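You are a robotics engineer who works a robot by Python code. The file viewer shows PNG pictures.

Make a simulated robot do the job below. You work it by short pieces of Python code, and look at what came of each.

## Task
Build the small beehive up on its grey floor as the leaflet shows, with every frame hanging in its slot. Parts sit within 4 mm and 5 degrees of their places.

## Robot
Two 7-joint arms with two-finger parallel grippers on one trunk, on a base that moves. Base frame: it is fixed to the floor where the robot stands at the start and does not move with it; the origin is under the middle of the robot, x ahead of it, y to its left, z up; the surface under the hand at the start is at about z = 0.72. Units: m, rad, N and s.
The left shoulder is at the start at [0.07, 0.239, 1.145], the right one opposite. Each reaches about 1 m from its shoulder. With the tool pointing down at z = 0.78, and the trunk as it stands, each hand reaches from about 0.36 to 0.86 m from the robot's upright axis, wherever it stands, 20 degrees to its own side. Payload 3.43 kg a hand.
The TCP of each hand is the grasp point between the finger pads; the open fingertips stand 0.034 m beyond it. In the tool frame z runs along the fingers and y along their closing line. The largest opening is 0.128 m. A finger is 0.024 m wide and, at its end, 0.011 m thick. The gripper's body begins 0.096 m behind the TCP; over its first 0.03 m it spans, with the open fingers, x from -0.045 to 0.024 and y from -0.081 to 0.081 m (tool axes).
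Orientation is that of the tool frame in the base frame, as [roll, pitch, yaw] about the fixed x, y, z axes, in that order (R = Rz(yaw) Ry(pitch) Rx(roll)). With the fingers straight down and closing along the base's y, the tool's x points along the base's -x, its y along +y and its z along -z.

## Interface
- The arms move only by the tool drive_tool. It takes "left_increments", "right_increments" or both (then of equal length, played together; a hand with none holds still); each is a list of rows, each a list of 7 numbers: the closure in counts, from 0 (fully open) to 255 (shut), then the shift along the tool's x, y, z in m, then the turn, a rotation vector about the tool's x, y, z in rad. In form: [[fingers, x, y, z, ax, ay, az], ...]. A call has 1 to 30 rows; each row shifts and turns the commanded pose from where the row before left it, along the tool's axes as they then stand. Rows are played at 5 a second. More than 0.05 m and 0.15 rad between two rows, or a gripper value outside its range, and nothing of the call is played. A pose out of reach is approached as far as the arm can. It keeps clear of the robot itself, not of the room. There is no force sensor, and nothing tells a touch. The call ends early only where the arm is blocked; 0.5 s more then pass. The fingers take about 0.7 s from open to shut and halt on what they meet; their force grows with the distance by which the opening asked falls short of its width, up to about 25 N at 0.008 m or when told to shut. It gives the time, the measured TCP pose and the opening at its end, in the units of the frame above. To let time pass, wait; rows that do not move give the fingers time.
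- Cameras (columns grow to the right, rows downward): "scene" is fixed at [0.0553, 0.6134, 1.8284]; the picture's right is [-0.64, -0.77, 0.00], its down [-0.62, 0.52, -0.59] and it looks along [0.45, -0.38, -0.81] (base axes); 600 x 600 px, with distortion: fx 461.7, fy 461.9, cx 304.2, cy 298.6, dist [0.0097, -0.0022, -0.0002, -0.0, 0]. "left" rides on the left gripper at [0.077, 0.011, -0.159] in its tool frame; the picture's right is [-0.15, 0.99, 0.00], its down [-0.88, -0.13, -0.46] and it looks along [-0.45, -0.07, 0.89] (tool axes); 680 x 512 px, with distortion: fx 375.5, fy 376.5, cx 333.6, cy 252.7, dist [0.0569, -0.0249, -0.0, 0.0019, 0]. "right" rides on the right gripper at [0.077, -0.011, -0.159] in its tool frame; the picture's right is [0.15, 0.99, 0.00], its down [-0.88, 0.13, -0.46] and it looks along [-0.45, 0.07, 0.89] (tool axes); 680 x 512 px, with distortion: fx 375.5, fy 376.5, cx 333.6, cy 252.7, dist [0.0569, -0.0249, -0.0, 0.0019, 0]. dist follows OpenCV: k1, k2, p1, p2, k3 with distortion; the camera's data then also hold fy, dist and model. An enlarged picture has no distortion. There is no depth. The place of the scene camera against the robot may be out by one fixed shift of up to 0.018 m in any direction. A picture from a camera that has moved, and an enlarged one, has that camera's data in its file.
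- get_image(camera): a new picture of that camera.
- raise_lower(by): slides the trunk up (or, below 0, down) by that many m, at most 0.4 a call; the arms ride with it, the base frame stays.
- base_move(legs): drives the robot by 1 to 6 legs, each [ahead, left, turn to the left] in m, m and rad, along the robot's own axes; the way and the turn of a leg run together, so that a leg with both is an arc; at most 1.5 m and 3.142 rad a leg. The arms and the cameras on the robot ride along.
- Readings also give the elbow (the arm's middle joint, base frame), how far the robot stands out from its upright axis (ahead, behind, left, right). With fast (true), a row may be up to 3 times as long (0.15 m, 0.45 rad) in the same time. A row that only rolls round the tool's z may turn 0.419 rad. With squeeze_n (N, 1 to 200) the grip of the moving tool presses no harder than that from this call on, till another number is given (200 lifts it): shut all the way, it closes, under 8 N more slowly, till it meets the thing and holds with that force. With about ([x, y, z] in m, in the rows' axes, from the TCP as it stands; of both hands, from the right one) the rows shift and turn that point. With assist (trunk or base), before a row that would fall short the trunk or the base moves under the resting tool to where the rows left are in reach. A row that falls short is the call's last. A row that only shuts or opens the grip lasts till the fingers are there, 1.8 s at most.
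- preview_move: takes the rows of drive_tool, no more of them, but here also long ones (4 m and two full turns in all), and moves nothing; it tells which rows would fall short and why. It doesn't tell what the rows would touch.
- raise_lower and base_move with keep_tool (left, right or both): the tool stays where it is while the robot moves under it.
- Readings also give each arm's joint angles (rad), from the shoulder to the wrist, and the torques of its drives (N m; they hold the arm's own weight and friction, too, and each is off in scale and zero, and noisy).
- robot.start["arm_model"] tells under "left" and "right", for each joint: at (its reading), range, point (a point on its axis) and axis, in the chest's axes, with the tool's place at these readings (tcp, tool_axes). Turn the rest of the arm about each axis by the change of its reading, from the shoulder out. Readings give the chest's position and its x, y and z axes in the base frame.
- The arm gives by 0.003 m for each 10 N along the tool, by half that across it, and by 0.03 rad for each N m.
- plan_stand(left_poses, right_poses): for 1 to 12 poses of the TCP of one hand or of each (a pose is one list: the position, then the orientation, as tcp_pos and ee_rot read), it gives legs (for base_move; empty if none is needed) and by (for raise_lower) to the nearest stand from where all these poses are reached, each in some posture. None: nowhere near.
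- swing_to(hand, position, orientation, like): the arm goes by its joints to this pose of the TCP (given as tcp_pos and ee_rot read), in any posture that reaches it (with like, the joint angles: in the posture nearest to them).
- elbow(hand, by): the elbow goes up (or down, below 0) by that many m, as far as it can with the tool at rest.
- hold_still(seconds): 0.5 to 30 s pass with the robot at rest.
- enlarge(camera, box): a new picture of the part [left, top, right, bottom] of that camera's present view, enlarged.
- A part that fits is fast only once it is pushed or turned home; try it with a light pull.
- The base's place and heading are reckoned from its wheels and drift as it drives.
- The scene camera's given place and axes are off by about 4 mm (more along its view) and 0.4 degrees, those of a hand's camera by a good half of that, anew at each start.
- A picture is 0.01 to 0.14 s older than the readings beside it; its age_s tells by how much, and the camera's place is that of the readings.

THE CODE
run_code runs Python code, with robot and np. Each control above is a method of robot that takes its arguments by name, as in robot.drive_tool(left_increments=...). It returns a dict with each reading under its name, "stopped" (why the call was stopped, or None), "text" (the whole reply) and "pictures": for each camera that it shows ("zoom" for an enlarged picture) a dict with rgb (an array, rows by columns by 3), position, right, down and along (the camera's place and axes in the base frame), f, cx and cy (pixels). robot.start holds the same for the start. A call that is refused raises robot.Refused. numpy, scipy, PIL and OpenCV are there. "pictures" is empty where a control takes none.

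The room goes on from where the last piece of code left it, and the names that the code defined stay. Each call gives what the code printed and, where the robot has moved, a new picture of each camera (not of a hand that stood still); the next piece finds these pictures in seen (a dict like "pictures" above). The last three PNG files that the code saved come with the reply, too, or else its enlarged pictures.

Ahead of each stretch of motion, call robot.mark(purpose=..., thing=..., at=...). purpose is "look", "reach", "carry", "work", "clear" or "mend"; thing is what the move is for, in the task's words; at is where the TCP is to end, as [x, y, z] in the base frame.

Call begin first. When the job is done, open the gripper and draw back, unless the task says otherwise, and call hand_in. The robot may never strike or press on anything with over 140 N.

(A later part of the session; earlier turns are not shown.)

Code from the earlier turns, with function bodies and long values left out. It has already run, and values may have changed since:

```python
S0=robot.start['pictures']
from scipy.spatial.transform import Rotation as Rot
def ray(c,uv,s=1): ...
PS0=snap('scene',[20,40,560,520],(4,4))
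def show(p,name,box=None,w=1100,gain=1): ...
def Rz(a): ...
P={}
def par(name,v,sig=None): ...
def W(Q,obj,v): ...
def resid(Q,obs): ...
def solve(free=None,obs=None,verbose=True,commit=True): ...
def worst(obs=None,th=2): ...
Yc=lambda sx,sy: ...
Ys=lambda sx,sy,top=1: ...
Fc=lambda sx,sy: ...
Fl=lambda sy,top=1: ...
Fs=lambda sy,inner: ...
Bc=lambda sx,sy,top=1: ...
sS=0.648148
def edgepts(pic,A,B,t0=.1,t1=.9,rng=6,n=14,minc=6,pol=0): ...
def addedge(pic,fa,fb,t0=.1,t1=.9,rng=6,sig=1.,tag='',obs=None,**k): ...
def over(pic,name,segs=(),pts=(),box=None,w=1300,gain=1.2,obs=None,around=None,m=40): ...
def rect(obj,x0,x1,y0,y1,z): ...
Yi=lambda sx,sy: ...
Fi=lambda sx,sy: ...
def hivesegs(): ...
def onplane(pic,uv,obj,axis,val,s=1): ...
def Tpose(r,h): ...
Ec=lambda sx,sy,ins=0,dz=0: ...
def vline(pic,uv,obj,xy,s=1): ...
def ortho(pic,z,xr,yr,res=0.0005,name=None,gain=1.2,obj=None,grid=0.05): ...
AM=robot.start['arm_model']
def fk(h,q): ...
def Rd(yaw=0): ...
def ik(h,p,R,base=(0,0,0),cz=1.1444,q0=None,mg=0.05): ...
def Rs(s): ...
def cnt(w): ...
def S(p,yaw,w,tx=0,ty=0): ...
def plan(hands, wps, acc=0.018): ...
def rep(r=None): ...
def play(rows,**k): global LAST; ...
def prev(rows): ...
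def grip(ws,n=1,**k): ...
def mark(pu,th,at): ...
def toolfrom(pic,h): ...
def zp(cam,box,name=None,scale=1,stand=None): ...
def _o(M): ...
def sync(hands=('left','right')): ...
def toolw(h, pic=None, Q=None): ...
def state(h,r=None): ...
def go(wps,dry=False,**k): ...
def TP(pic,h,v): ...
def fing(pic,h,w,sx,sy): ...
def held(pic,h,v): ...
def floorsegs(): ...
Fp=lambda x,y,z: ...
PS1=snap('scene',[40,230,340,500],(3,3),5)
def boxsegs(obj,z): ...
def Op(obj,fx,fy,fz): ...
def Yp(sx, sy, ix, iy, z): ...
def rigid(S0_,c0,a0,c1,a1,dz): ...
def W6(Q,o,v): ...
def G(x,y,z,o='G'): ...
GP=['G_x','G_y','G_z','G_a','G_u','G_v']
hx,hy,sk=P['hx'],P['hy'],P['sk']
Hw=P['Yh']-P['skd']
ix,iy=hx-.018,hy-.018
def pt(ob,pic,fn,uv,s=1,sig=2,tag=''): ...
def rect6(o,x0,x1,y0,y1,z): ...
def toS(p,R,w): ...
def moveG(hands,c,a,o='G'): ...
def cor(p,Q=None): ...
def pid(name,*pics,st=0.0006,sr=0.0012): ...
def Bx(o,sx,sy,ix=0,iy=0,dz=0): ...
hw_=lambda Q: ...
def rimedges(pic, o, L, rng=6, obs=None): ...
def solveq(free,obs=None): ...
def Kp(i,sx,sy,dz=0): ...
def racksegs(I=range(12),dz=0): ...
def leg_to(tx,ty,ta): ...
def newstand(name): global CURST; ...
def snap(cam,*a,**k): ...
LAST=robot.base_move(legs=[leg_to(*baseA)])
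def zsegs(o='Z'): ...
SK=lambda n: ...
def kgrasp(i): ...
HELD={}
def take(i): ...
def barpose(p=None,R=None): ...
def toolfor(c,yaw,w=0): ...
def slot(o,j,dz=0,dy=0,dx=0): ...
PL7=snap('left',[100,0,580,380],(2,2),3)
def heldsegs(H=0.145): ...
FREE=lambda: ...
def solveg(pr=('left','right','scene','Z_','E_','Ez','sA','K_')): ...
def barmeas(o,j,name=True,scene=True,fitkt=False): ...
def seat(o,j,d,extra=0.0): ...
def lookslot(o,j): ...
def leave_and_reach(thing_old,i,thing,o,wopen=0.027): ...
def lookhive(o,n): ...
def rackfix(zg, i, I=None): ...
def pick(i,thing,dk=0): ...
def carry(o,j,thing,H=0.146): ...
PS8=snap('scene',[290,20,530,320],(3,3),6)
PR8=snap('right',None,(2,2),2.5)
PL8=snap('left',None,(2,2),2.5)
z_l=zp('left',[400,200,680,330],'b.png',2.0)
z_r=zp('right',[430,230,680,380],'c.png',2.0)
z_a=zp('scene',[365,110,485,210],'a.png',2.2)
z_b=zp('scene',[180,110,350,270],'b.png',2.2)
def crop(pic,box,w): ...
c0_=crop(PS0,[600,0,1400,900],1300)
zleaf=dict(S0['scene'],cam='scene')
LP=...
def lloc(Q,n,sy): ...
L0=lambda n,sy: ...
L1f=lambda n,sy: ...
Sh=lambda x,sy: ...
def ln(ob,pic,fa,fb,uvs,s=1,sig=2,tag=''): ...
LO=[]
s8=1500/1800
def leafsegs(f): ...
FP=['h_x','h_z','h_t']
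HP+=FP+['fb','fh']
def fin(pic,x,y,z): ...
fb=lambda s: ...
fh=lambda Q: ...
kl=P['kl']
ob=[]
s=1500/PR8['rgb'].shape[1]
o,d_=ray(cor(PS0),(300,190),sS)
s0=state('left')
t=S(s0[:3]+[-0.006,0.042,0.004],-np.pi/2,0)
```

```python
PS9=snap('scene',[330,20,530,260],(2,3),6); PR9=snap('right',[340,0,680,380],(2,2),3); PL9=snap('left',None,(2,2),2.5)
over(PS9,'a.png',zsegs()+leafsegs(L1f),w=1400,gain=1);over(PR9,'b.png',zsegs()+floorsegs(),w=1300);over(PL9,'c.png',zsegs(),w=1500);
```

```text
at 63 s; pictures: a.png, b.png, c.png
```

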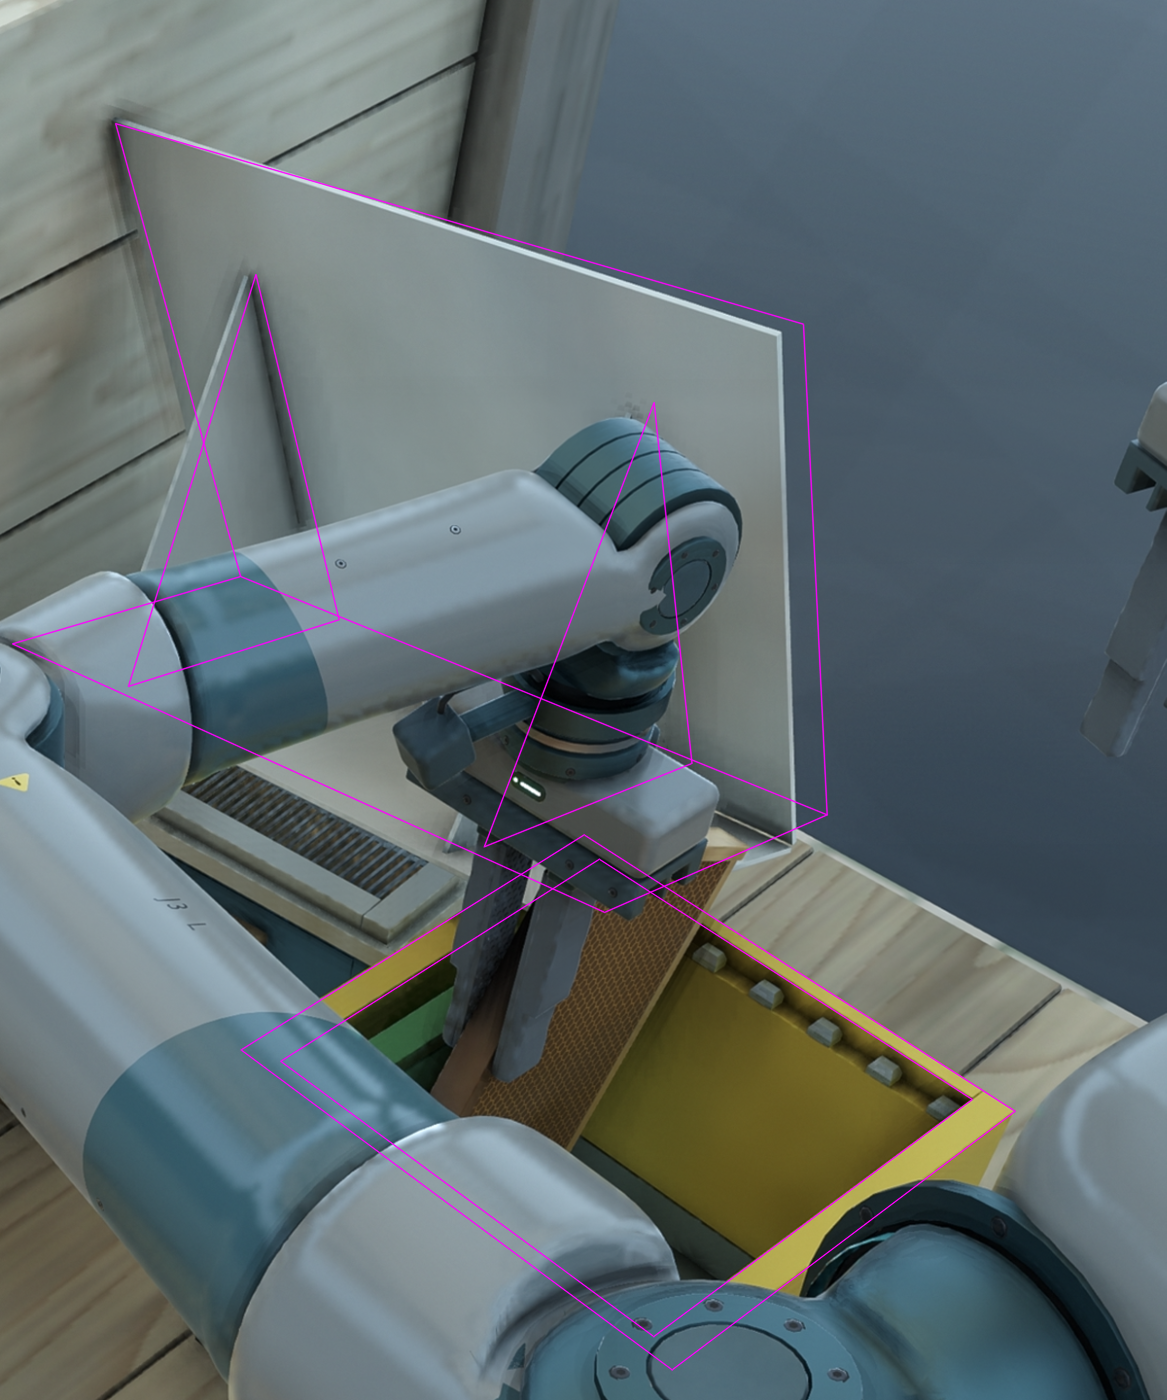

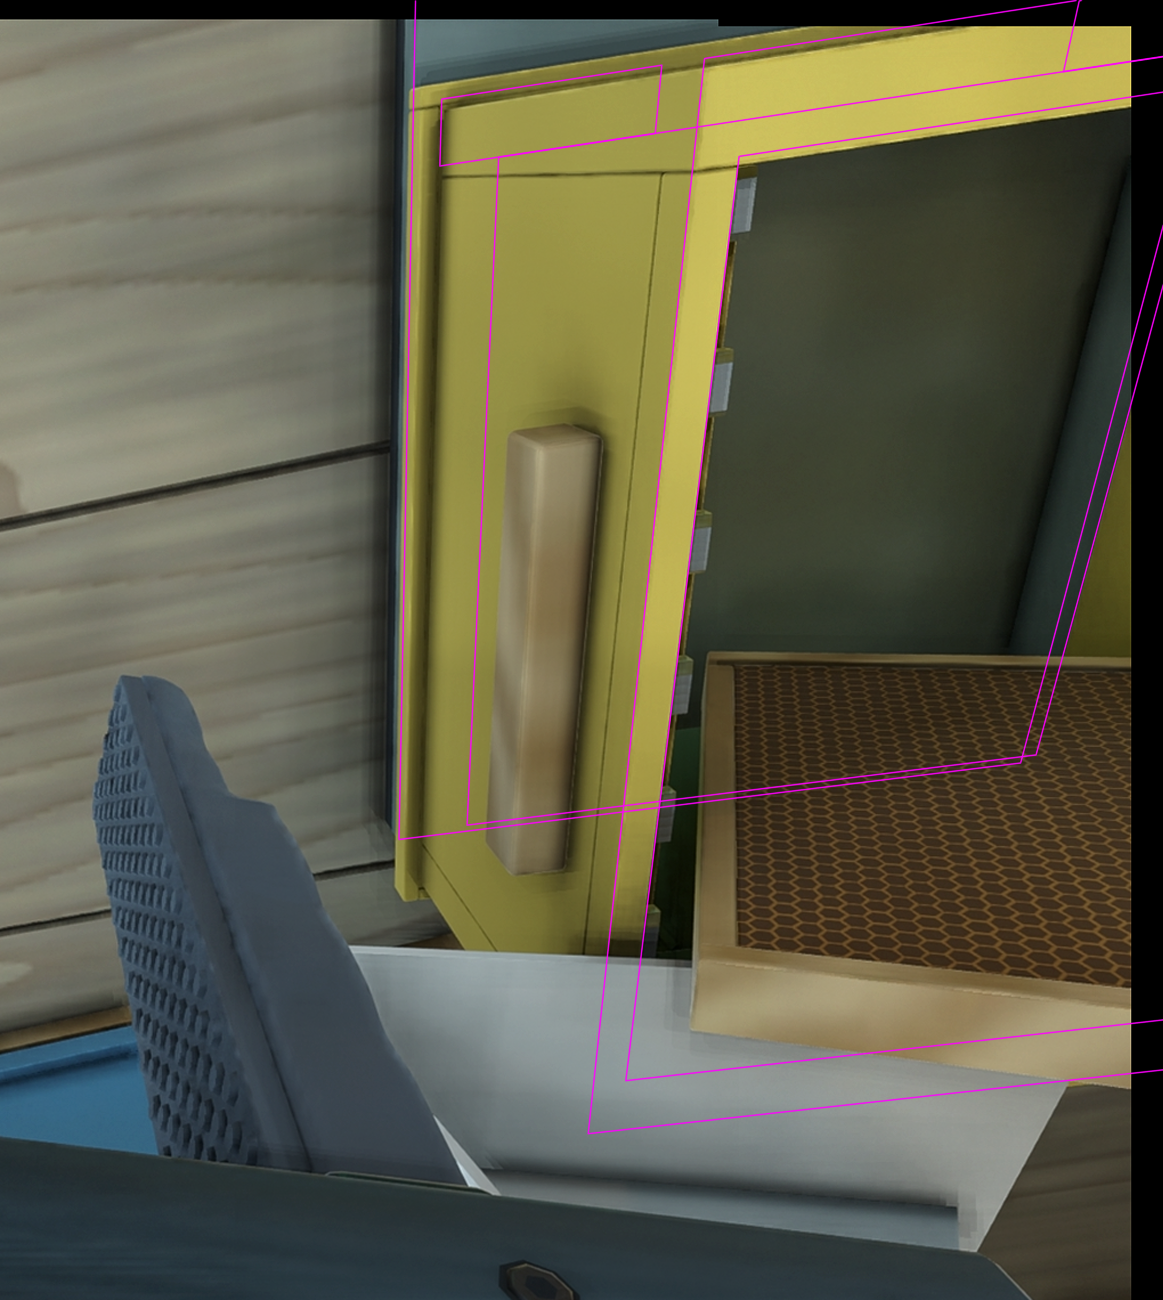

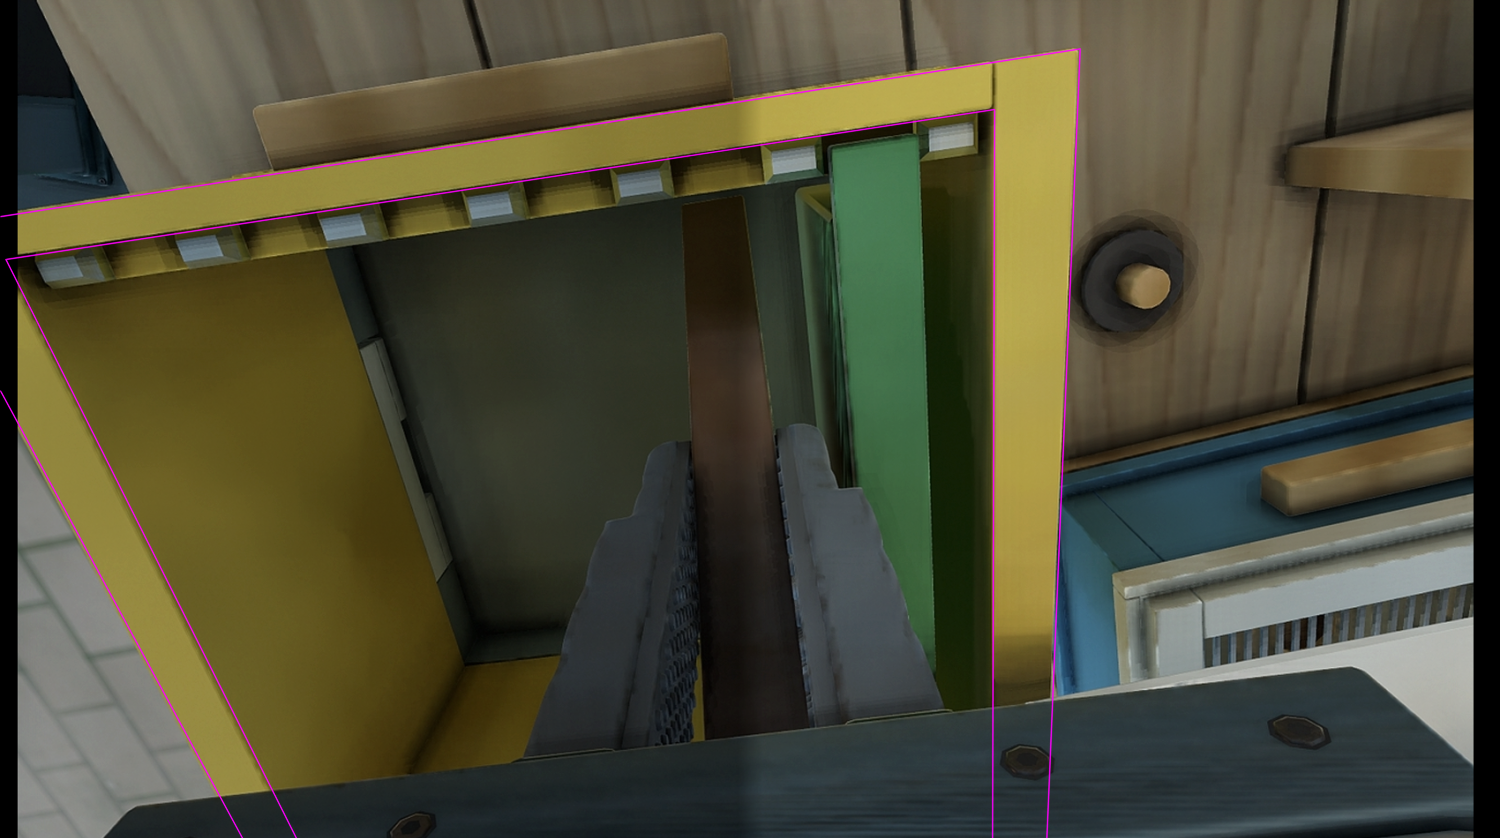

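```python
def curbase(): return tuple(LAST['robot x, y, heading']),LAST['chest position'][2]
def simik(h,Z,col=0,step=2):
    q=np.array(LAST[h+'_joint angles']); b,cz=curbase()
    for k in list(range(0,len(Z),step))+[len(Z)-1]:
        s_=Z[k,7*col:7*col+7]; q,e,el=ik(h,s_[:3],Rs(s_),b,cz,q0=q,mg=.03); print(k,s_[:6].round(2),q.round(2),round(e*1000,1),el.round(2))
HELD.update(c=np.array([P['h_x'],0,P['h_z']]),pitch=P['h_t'])
s0=state('left'); yf=-2.8; cst=np.array([0.63,0.06,P['zt']+0.148])
tA=toolfor(cst+[0,0,0.025],yf); print(tA)
w1=[({'left':S(s0[:3]+[-0.03,0,0.008],-np.pi/2,0)},0.008,0.008),({'left':S(s0[:3]+[-0.035,-0.015,0.07],-np.pi/2,0)},0.02,0.02),({'left':S(s0[:3]+[-0.035,-0.015,0.19],-np.pi/2,0)},0.03,0.02),
    ({'left':S([0.58,0.08,1.14],-2.0,0)},0.04,0.08),({'left':tA+[0,0,0.09,0,0,0,0]},0.038,0.04),({'left':tA},0.025,0)]
rows,Z=plan(['left'],w1); simik('left',Z,step=3); prev(rows); print(max(np.linalg.norm(r[4:]) for r in rows['left']))
```

```text
[ 0.6092  0.0526  0.8922 -2.8     0.3704 -1.0417  0.    ]
0 [ 0.59 -0.25  0.97 -1.57  0.01  0.  ] [ 1.42  0.11 -1.58  1.59  1.43 -1.56  0.21] 0.0 [0.63 0.08 1.22]
3 [ 0.57 -0.25  0.98 -1.57  0.    0.  ] [ 1.42  0.11 -1.58  1.66  1.43 -1.57  0.27] 0.0 [0.63 0.08 1.22]
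6 [ 0.56 -0.26  1.02 -1.57  0.    0.  ] [ 1.47  0.08 -1.53  1.67  1.48 -1.61  0.3 ] 0.0 [0.63 0.07 1.24]
9 [ 0.56 -0.27  1.09 -1.57  0.    0.  ] [ 1.57  0.06 -1.46  1.65  1.58 -1.68  0.31] 0.0 [0.63 0.06 1.29]
12 [ 0.56 -0.24  1.16 -1.61  0.    0.  ] [ 1.66  0.12 -1.38  1.71  1.69 -1.76  0.28] 0.0 [0.63 0.09 1.33]
15 [ 0.57 -0.12  1.15 -1.75  0.    0.  ] [ 1.63  0.39 -1.34  1.99  1.73 -1.78  0.16] 0.0 [0.64 0.2  1.31]
18 [ 0.57 -0.    1.14 -1.9   0.    0.  ] [ 1.59  0.68 -1.29  2.19  1.76 -1.79 -0.07] 0.0 [0.62 0.32 1.3 ]
21 [ 0.58  0.08  1.12 -2.12  0.06 -0.16] [ 1.56  0.85 -1.33  2.37  1.59 -1.83 -0.33] 0.0 [0.6  0.39 1.29]
24 [ 0.59  0.07  1.08 -2.32  0.15 -0.42] [ 1.48  0.74 -1.44  2.48  1.27 -1.98 -0.37] 2.4 [0.62 0.35 1.26]
27 [ 0.6   0.06  1.04 -2.52  0.24 -0.68] [ 1.62  0.56 -1.89  2.48  1.02 -1.98 -0.31] 13.1 [0.64 0.27 1.29]
30 [ 0.61  0.06  1.   -2.72  0.33 -0.94] [ 1.72  0.23 -2.38  2.47  0.86 -1.98 -0.07] 0.0 [0.64 0.14 1.33]
33 [ 0.61  0.05  0.93 -2.8   0.37 -1.04] [ 1.59  0.11 -2.54  2.31  0.79 -1.98 -0.03] 6.5 [0.64 0.1  1.27]
35 [ 0.61  0.05  0.89 -2.8   0.37 -1.04] [ 1.51  0.13 -2.54  2.24  0.72 -1.98 -0.07] 9.1 [0.63 0.11 1.23]
35 rows; left hand would fall short: row 25, 26, 27, 29 (row 25: joint 4 at its end (1 is at the shoulder); short by 0.006 m and 0.052 rad; another posture of the arm reaches the last pose; with assist the robot looks for a place from which the rows are in reach)
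0.11378505691526045
at 63 s; pictures: scene
```

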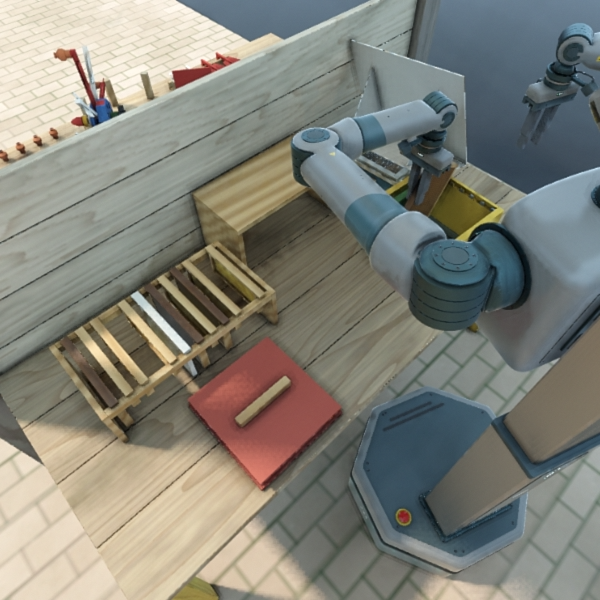

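```python
def margin(h,Z,col=0,step=2):
    q=np.array(LAST[h+'_joint angles']); b,cz=curbase(); rg=np.array(AM[h]['range']); mm=9;em=0;ez=9
    for k in list(range(0,len(Z),step))+[len(Z)-1]:
        s_=Z[k,7*col:7*col+7]; q,e,el=ik(h,s_[:3],Rs(s_),b,cz,q0=q,mg=.03); mm=min(mm,(q-rg[:,0]).min(),(rg[:,1]-q).min()); em=max(em,e); ez=min(ez,el[2])
    return round(mm,2),round(em*1000,1),round(ez,2),q.round(2)
def mkw(cst,yf):
    tA=toolfor(cst+[0,0,0.025],yf); tA[3]+=2*np.pi*np.round((yf-tA[3])/(2*np.pi))
    return w1[:3]+[({'left':S([0.62,0.04,1.12],-2.2,0)},0.04,0.08),({'left':tA+[0,0,0.08,0,0,0,0]},0.04,0.04),({'left':tA},0.025,0)]
for c_,yf in[((.67,.03),-3.3),((.67,.03),-3.6),((.67,.03),-3.9),((.64,.02),-4.2)]:
    rows,Z=plan(['left'],mkw(np.array([*c_,P['zt']+.148]),yf)); print(c_,yf,len(Z),margin('left',Z))
```

```text
(0.67, 0.03) -3.3 36 (np.float64(0.03), np.float64(15.4), np.float64(0.92), array([ 0.12,  0.59, -0.81,  2.3 , -0.48, -1.38, -2.04]))
(0.67, 0.03) -3.6 38 (np.float64(0.03), np.float64(19.4), np.float64(0.87), array([-0.2 ,  0.29, -0.17,  2.31,  0.06, -0.96, -2.93]))
(0.67, 0.03) -3.9 40 (np.float64(0.03), np.float64(0.0), np.float64(1.12), array([ 0.72,  1.12, -1.53,  2.24, -0.4 , -0.73, -1.63]))
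(0.64, 0.02) -4.2 42 (np.float64(0.09), np.float64(0.0), np.float64(1.12), array([ 0.51,  1.17, -1.24,  2.18, -0.09, -0.32, -2.08]))
at 63 s; pictures: none, as the robot has not moved
```

```python
def obox(c,R,half,name): return (np.array(c,float),np.array(R,float),np.array(half,float),name)
def zbox(o,x0,x1,y0,y1,z0,z1,name): return obox(W(P,o,[(x0+x1)/2,(y0+y1)/2,(z0+z1)/2]),Rz(P[o+'_a']),[(x1-x0)/2,(y1-y0)/2,(z1-z0)/2],name)
def leafboxes(c,R):
    ph=P['lphi']; up=np.array([np.sin(ph),0,np.cos(ph)]); Rb=Rot.from_rotvec([0,ph,0]).as_matrix()
    B=[obox(c+R@(up*P['lb']/2),R@Rb,[.003,P['lw'],P['lb']/2],'leaflet'),obox(c+R@[P['ld']/2,0,0],R,[P['ld']/2,P['lw'],.003],'leaflet base')]
    for s in(1,-1): B.append(obox(c+R@[.125,s*P['lgy'],.08],R,[.055,.003,.08],'gusset'))
    return B
def R6(o): return Rot.from_rotvec([P[o+'_u'],P[o+'_v'],0]).as_matrix()@Rz(P[o+'_a'])
LEAF=leafboxes(W6(P,'L1',[0,0,0]),R6('L1')); HIVETOP=P['Z_z']; STACKTOP=P['Ez']
def room():
    return LEAF+[zbox('Z',-.141,.141,-.142,.142,.7,HIVETOP,'hive'),zbox('Sh',0,.21,-.214,.214,.7,P['Sh_z'],'shelf'),zbox('Sh',.213,.3,-.75,.95,.7,1.235,'wall'),zbox('K',-.13,.13,-.255,.255,.7,P['K_z'],'rack'),
      zbox('E',-.141,.141,-.142,.142,.7,STACKTOP,'stack'),obox([.46,.41,.74],np.eye(3),[.15,.14,.04],'roof'),obox([.7,0,.6],np.eye(3),[.4,.9,P['zt']-.6],'table')]
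def sd(Pts,B):
    q=np.abs((Pts-B[0])@B[1])-B[2]; return np.linalg.norm(np.maximum(q,0),axis=1)+np.minimum(q.max(1),0)
def grid3(x,y,z,n=(3,3,3)): return np.stack(np.meshgrid(np.linspace(*x,n[0]),np.linspace(*y,n[1]),np.linspace(*z,n[2])),-1).reshape(-1,3)
HANDPTS=np.r_[grid3((-.047,.026),(-.082,.082),(-.16,-.096),(3,7,3)),grid3((.06,.1),(-.035,.035),(-.2,-.15),(2,3,2)),grid3((-.05,.05),(-.05,.05),(-.29,-.16),(3,3,3))]
def fingpts(w): return np.r_[grid3((-.012,.012),(w/2,w/2+.012),(-.09,.034),(2,2,6)),grid3((-.012,.012),(-w/2-.012,-w/2),(-.09,.034),(2,2,6))]
def framepts(H=.148):
    v=np.r_[grid3((-.1,.1),(-.01,.01),(0,H),(9,2,7)),grid3((-.116,.116),(-.01,.01),(0,.009),(2,2,2))]
    return v@Rot.from_rotvec([0,-HELD['pitch'],0]).as_matrix().T+HELD['c']
def clear(Z,load=None,col=0,lim=0.06,boxes=None):
    Zs=np.stack([np.interp(np.arange(0,len(Z)-.99,.25),np.arange(len(Z)),Z[:,7*col+k]) for k in range(7)],-1); out={}
    for k,s_ in enumerate(Zs):
        R=Rs(s_)
        for nm,pts in(('hand',HANDPTS),('fingers',fingpts(max(s_[6],.02))),('load',load)):
            if pts is None: continue
            Wp=pts@R.T+s_[:3]
            for B in (boxes or room()):
                d=sd(Wp,B).min(); key=nm+'-'+B[3]
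                if d<lim and d<out.get(key,(9,))[0]: out[key]=(d,k/4)
    print(len(Z)-1,'rows; clearance:',', '.join(f'{k} {v[0]*1000:.0f}@{v[1]:.0f}' for k,v in out.items()))
for c_,yf in[((.67,.02),-4.0),((.66,.02),-4.1),((.64,.02),-4.2)]:
    rows,Z=plan(['left'],mkw(np.array([*c_,P['zt']+.148]),yf)); print(c_,yf,margin('left',Z)); clear(Z[13:],framepts()); prev(rows)
```

```text
(0.67, 0.02) -4.0 (np.float64(0.07), np.float64(0.0), np.float64(1.12), array([ 0.66,  1.12, -1.42,  2.2 , -0.32, -0.58, -1.75]))
26 rows; clearance: load-hive 32@3, hand-rack 34@26, load-table 25@26
39 rows; every row is in reach
(0.66, 0.02) -4.1 (np.float64(0.09), np.float64(0.0), np.float64(1.12), array([ 0.58,  1.14, -1.31,  2.18, -0.22, -0.43, -1.9 ]))
27 rows; clearance: load-hive 32@3, hand-rack 33@27, load-table 25@27
40 rows; every row is in reach
(0.64, 0.02) -4.2 (np.float64(0.09), np.float64(0.0), np.float64(1.12), array([ 0.51,  1.17, -1.24,  2.18, -0.09, -0.32, -2.08]))
28 rows; clearance: load-hive 32@3, hand-rack 32@28, load-table 25@28
41 rows; every row is in reach
at 63 s; pictures: scene
```

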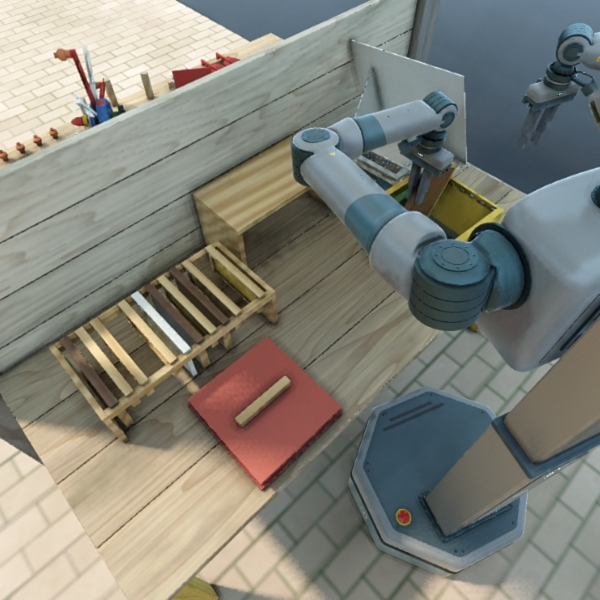

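```python
mark('mend','brown frame',w1[2][0]['left']); go(w1[:3]); sync(['right']); rep()
PL10=snap('left',None,(2,2),2.5); PS10=snap('scene',[330,20,530,260],(2,3),6)
over(PS10,'a.png',zsegs()+leafsegs(L1f),w=1300,gain=1);over(PL10,'c.png',zsegs()+leafsegs(L1f),w=1500);
```

```text
12 rows left err [ 1.5  1.2  0.1 -2.7  9.8  7.1] w 0.0195
left [ 0.5599 -0.2654  1.1606 -1.5735  0.0098  0.0071] w 0.0195 q [ 1.7   0.07 -1.41  1.64  1.71 -1.74  0.32] el [0.63 0.07 1.34]
right [ 0.4875 -0.5721  1.0613 -0.2879  0.0066 -0.0084] w 0.04 q [ 1.53  1.16 -1.46  1.92 -1.57  1.63 -2.38] el [ 0.17 -0.69  1.27]
t 66.4 base [0.0855, -0.0193, -0.291] chest [0.0897, -0.024, 1.2799] stopped None
at 66 s; pictures: scene, left, a.png, c.png
```

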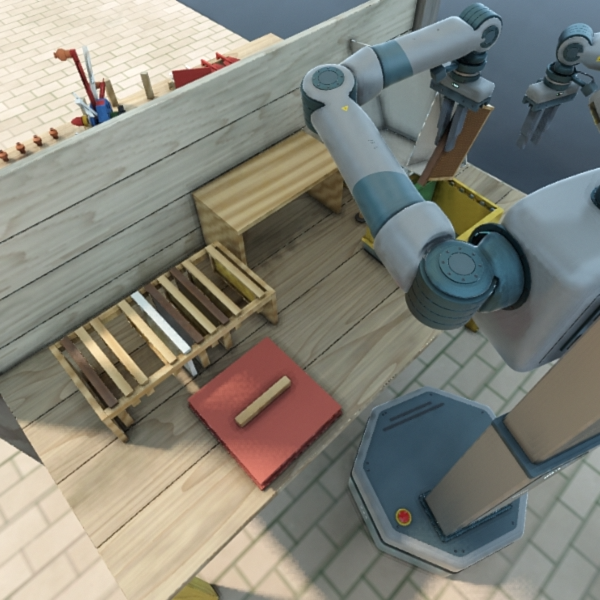

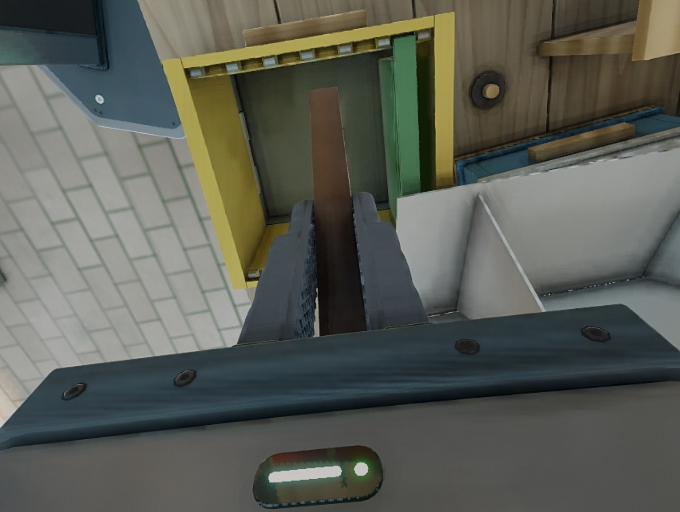

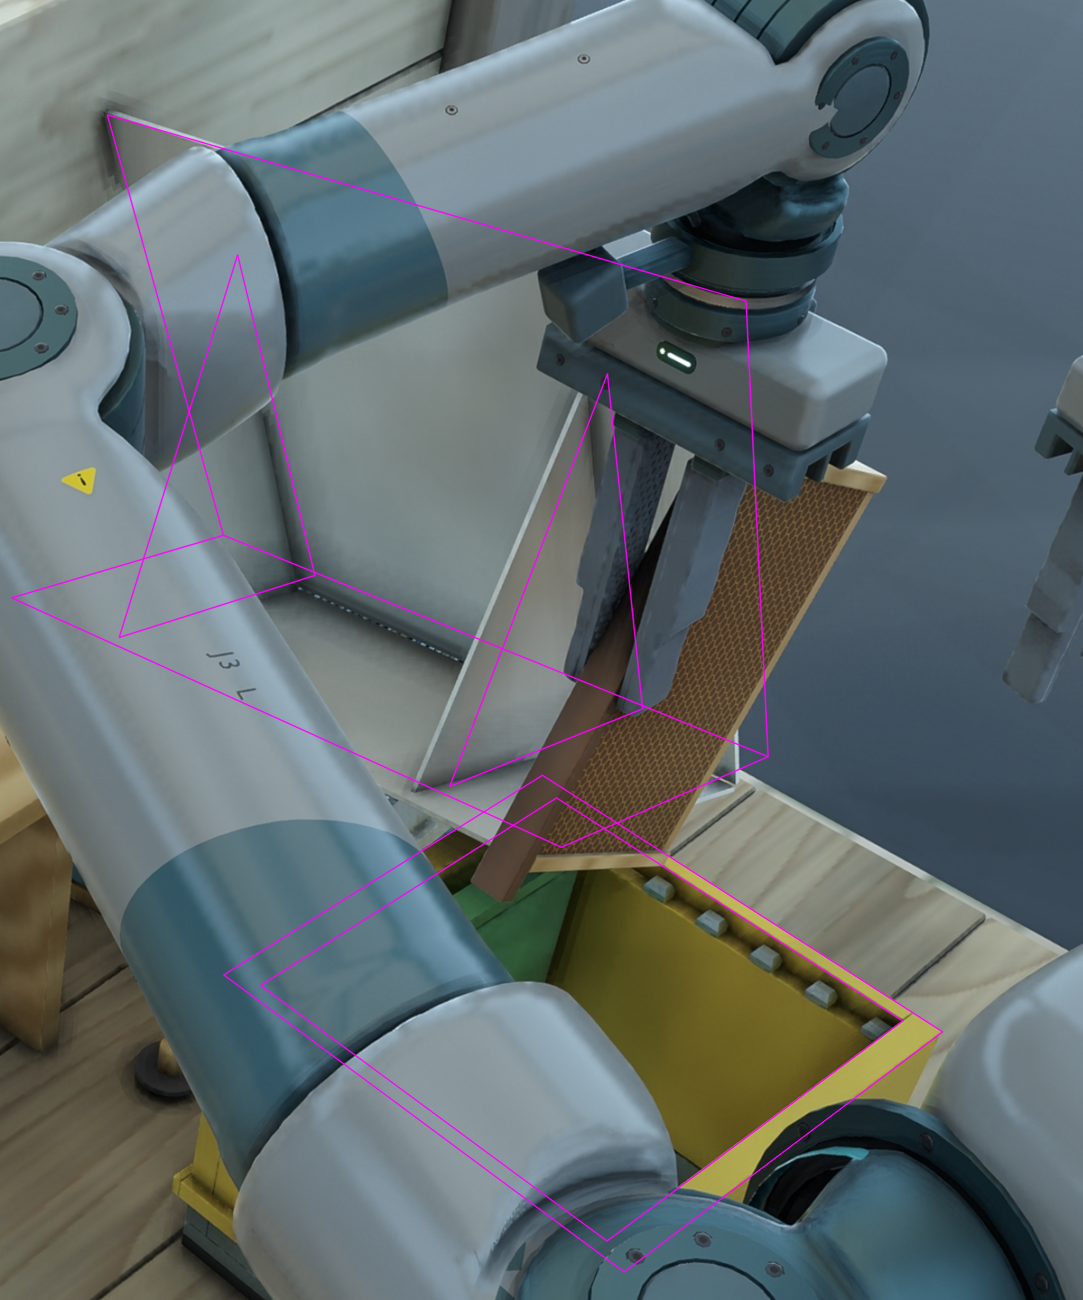

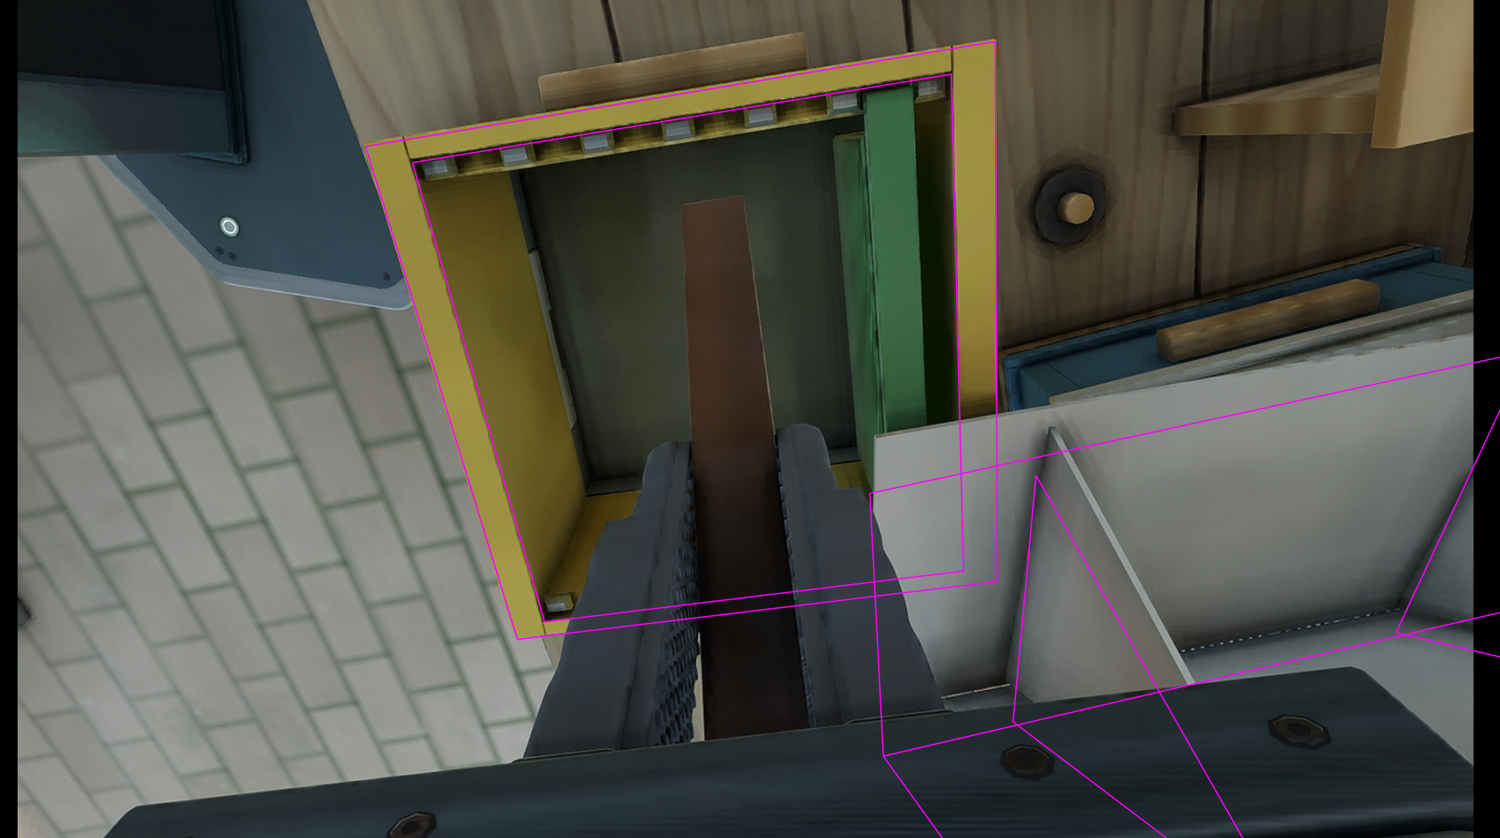

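```python
YAW={'left':-1.57,'right':0.}
_state=state
def state(h,r=None):
    s_=_state(h); s_[3]+=2*np.pi*np.round((YAW[h]-s_[3])/(2*np.pi)); return s_
_toolfor=toolfor
def toolfor(c,yaw,w=0):
    t=_toolfor(c,yaw,w); t[3]+=2*np.pi*np.round((yaw-t[3])/(2*np.pi)); return t
def go(wps,dry=False,**k):
    hands=[h for h in('left','right') if any(h in w[0] for w in wps)]
    rows,Z=plan(hands,wps)
    if dry: prev(rows); return rows,Z
    try: play(rows,**k)
    finally:
        for i,h in enumerate(hands): YAW[h]=Z[-1,7*i+3]
        sync(hands)
    for i,h in enumerate(hands): print(len(Z)-1,'rows',h,'err',((state(h)[:6]-Z[-1,7*i:7*i+6])*1000).round(1),'w',LAST[h+'_grip_width'])
yf=-4.1; cst=np.array([0.63,0.0,P['zt']+0.148]); tA=toolfor(cst+[0,0,0.02],yf)
w=[({'left':S([0.60,0.05,1.14],-2.2,0)},0.04,0.08),({'left':tA+[0,0,0.08,0,0,0,0]},0.042,0.04),({'left':tA},0.025,0)]
rows,Z=go(w,dry=True); print(margin('left',Z)); clear(Z,framepts())
```

```text
29 rows; left hand would fall short: row 20 (row 20: joint 4 at its end (1 is at the shoulder); short by 0.005 m and 0.07 rad; another posture of the arm reaches the last pose; with assist the robot looks for a place from which the rows are in reach)
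(np.float64(0.03), np.float64(5.6), np.float64(0.97), array([-0.07,  0.8 , -0.45,  2.24,  0.52, -0.61, -2.97]))
29 rows; clearance: load-leaflet base 47@0, load-hive 45@6, load-table 20@29, hand-rack 47@29
at 66 s; pictures: scene
```

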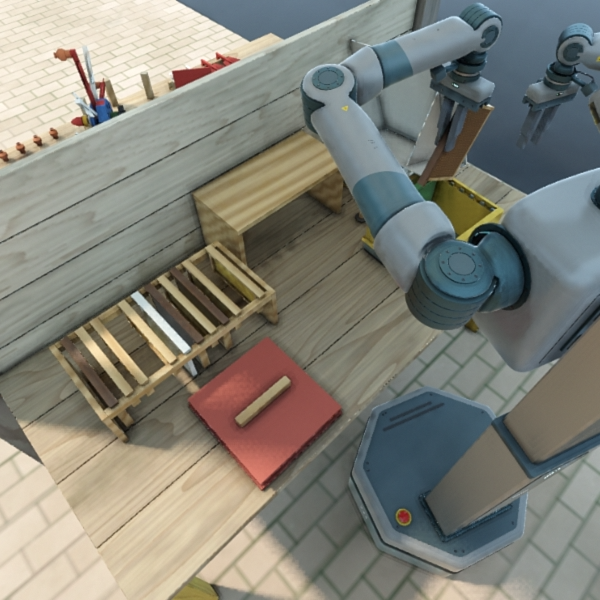

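```python
cst=np.array([0.645,0.005,P['zt']+0.148]); tA=toolfor(cst+[0,0,0.02],yf)
w=[({'left':S([0.62,0.0,1.14],-2.5,0)},0.045,0.07),({'left':S([0.65,0.02,1.02],-3.5,0,*(tA[4:6]*.4))},0.042,0.06),({'left':tA+[0,0,0.04,0,0,0,0]},0.042,0.025),({'left':tA},0.02,0)]
rows,Z=go(w,dry=True); print(margin('left',Z)); clear(Z,framepts()); print(max(np.linalg.norm(r[4:]) for r in rows['left']))
```

```text
26 rows; every row is in reach
(np.float64(0.14), np.float64(0.0), np.float64(1.1), array([ 0.54,  1.11, -1.28,  2.21, -0.21, -0.49, -1.94]))
26 rows; clearance: load-leaflet base 47@0, load-hive 43@6, load-table 20@26, hand-rack 38@26
0.13454456108295698
at 66 s; pictures: scene
```

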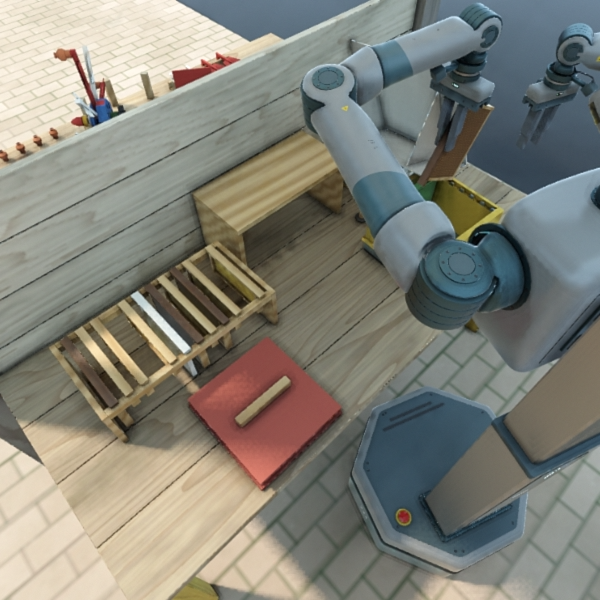

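```python
mark('mend','brown frame',tA[:3]-[0,0,.02]); go(w); rep()
PS11=snap('scene',[220,170,400,350],(2,2),6); PL11=zp('left',[120,0,560,340])
def heldsegs(H=0.148):
    c,R=barpose(); kl,kw=P['kl'],P['kw']; f=lambda x,y,z:c+R@[x,y,z]; s=[]
    for L_,z in((kl,0),(0.10,H)):
        q=[f(L_,kw,z),f(L_,-kw,z),f(-L_,-kw,z),f(-L_,kw,z)]; s+=[(q[i],q[(i+1)%4]) for i in range(4)]
    return s
over(PS11,'a.png',heldsegs(),w=1200,gain=1); over(PL11,'b.png',heldsegs(),w=1200);
```

```text
26 rows left err [ 0.3 -0.3 -1.9  6.1 -3.1 -3.7] w 0.0195
left [ 0.6326  0.0228  0.8853 -4.0939 -0.9078 -0.6392] w 0.0195 q [ 0.54  1.12 -1.31  2.22 -0.28 -0.49 -1.88] el [0.44 0.51 1.1 ]
right [ 0.4875 -0.5721  1.0613 -0.2879  0.0066 -0.0084] w 0.04 q [ 1.52  1.16 -1.46  1.92 -1.57  1.63 -2.39] el [ 0.17 -0.69  1.28]
t 73.0 base [0.0855, -0.0193, -0.291] chest [0.0894, -0.0215, 1.2809] stopped None
at 73 s; pictures: scene, left, a.png, b.png
```

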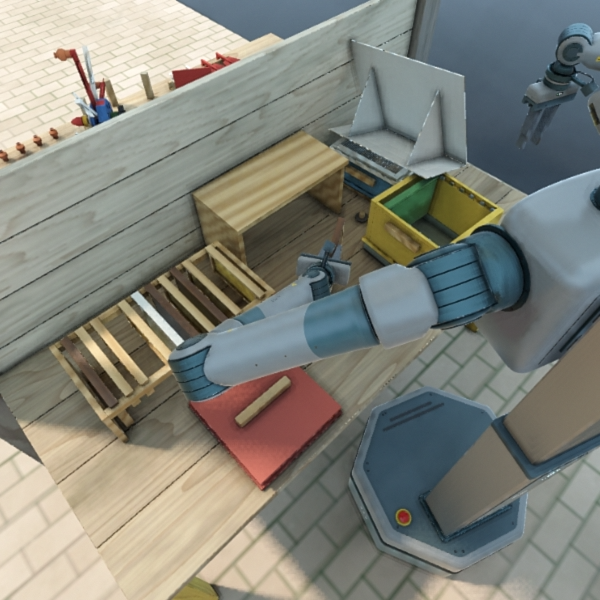

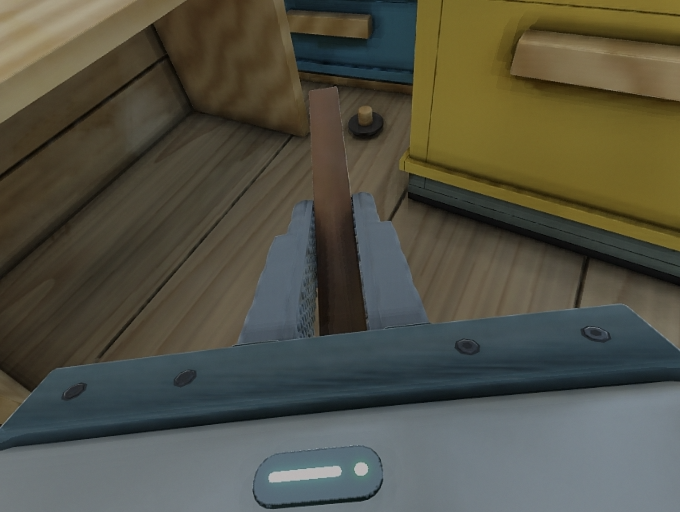

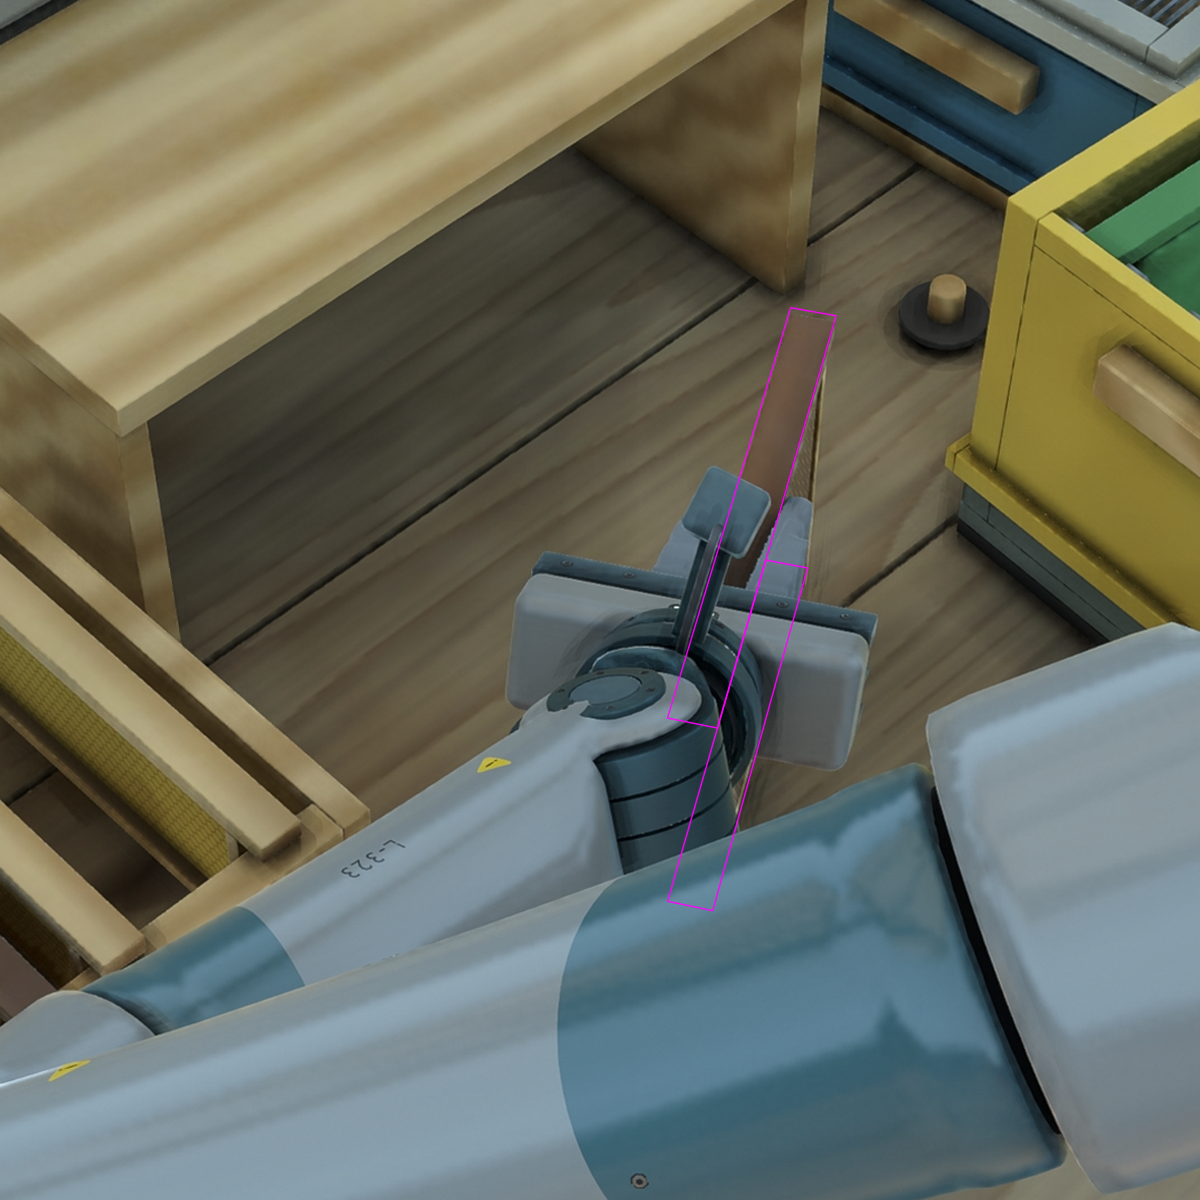

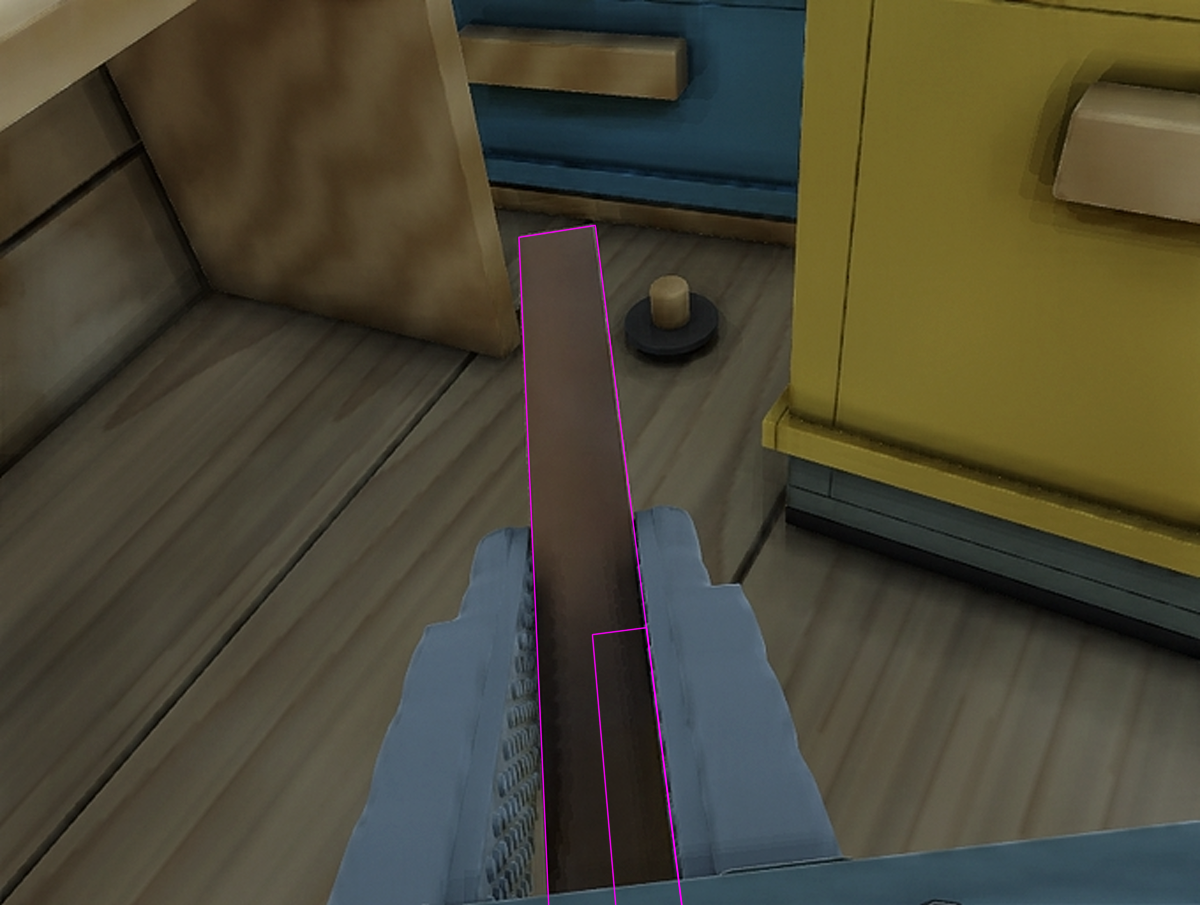

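```python
t=toolfor(cst+[0,0,-0.001],yf); mark('mend','brown frame',t)
go([({'left':t},0.006,0)]); print(LAST['left_joint torques']); cS_,RS_=barpose(); print(cS_)
grip({'left':0.026}); sync(['left'])
PL12=zp('left',[120,0,560,340]); over(PL12,'b.png',heldsegs(),w=1200)
PS12=snap('scene',[320,20,510,260],(2,3),6); show(PS12,'a.png',w=1440)
```

```text
4 rows left err [ 0.6 -0.4  2.2  0.5  1.2 -5.9] w 0.0195
[9.11, 12.16, 4.53, 4.34, 0.09, -0.05, 0.03]
[0.6456 0.0047 0.8672]
{'left': 0.0257}
at 75 s; pictures: scene, left, b.png, a.png
```

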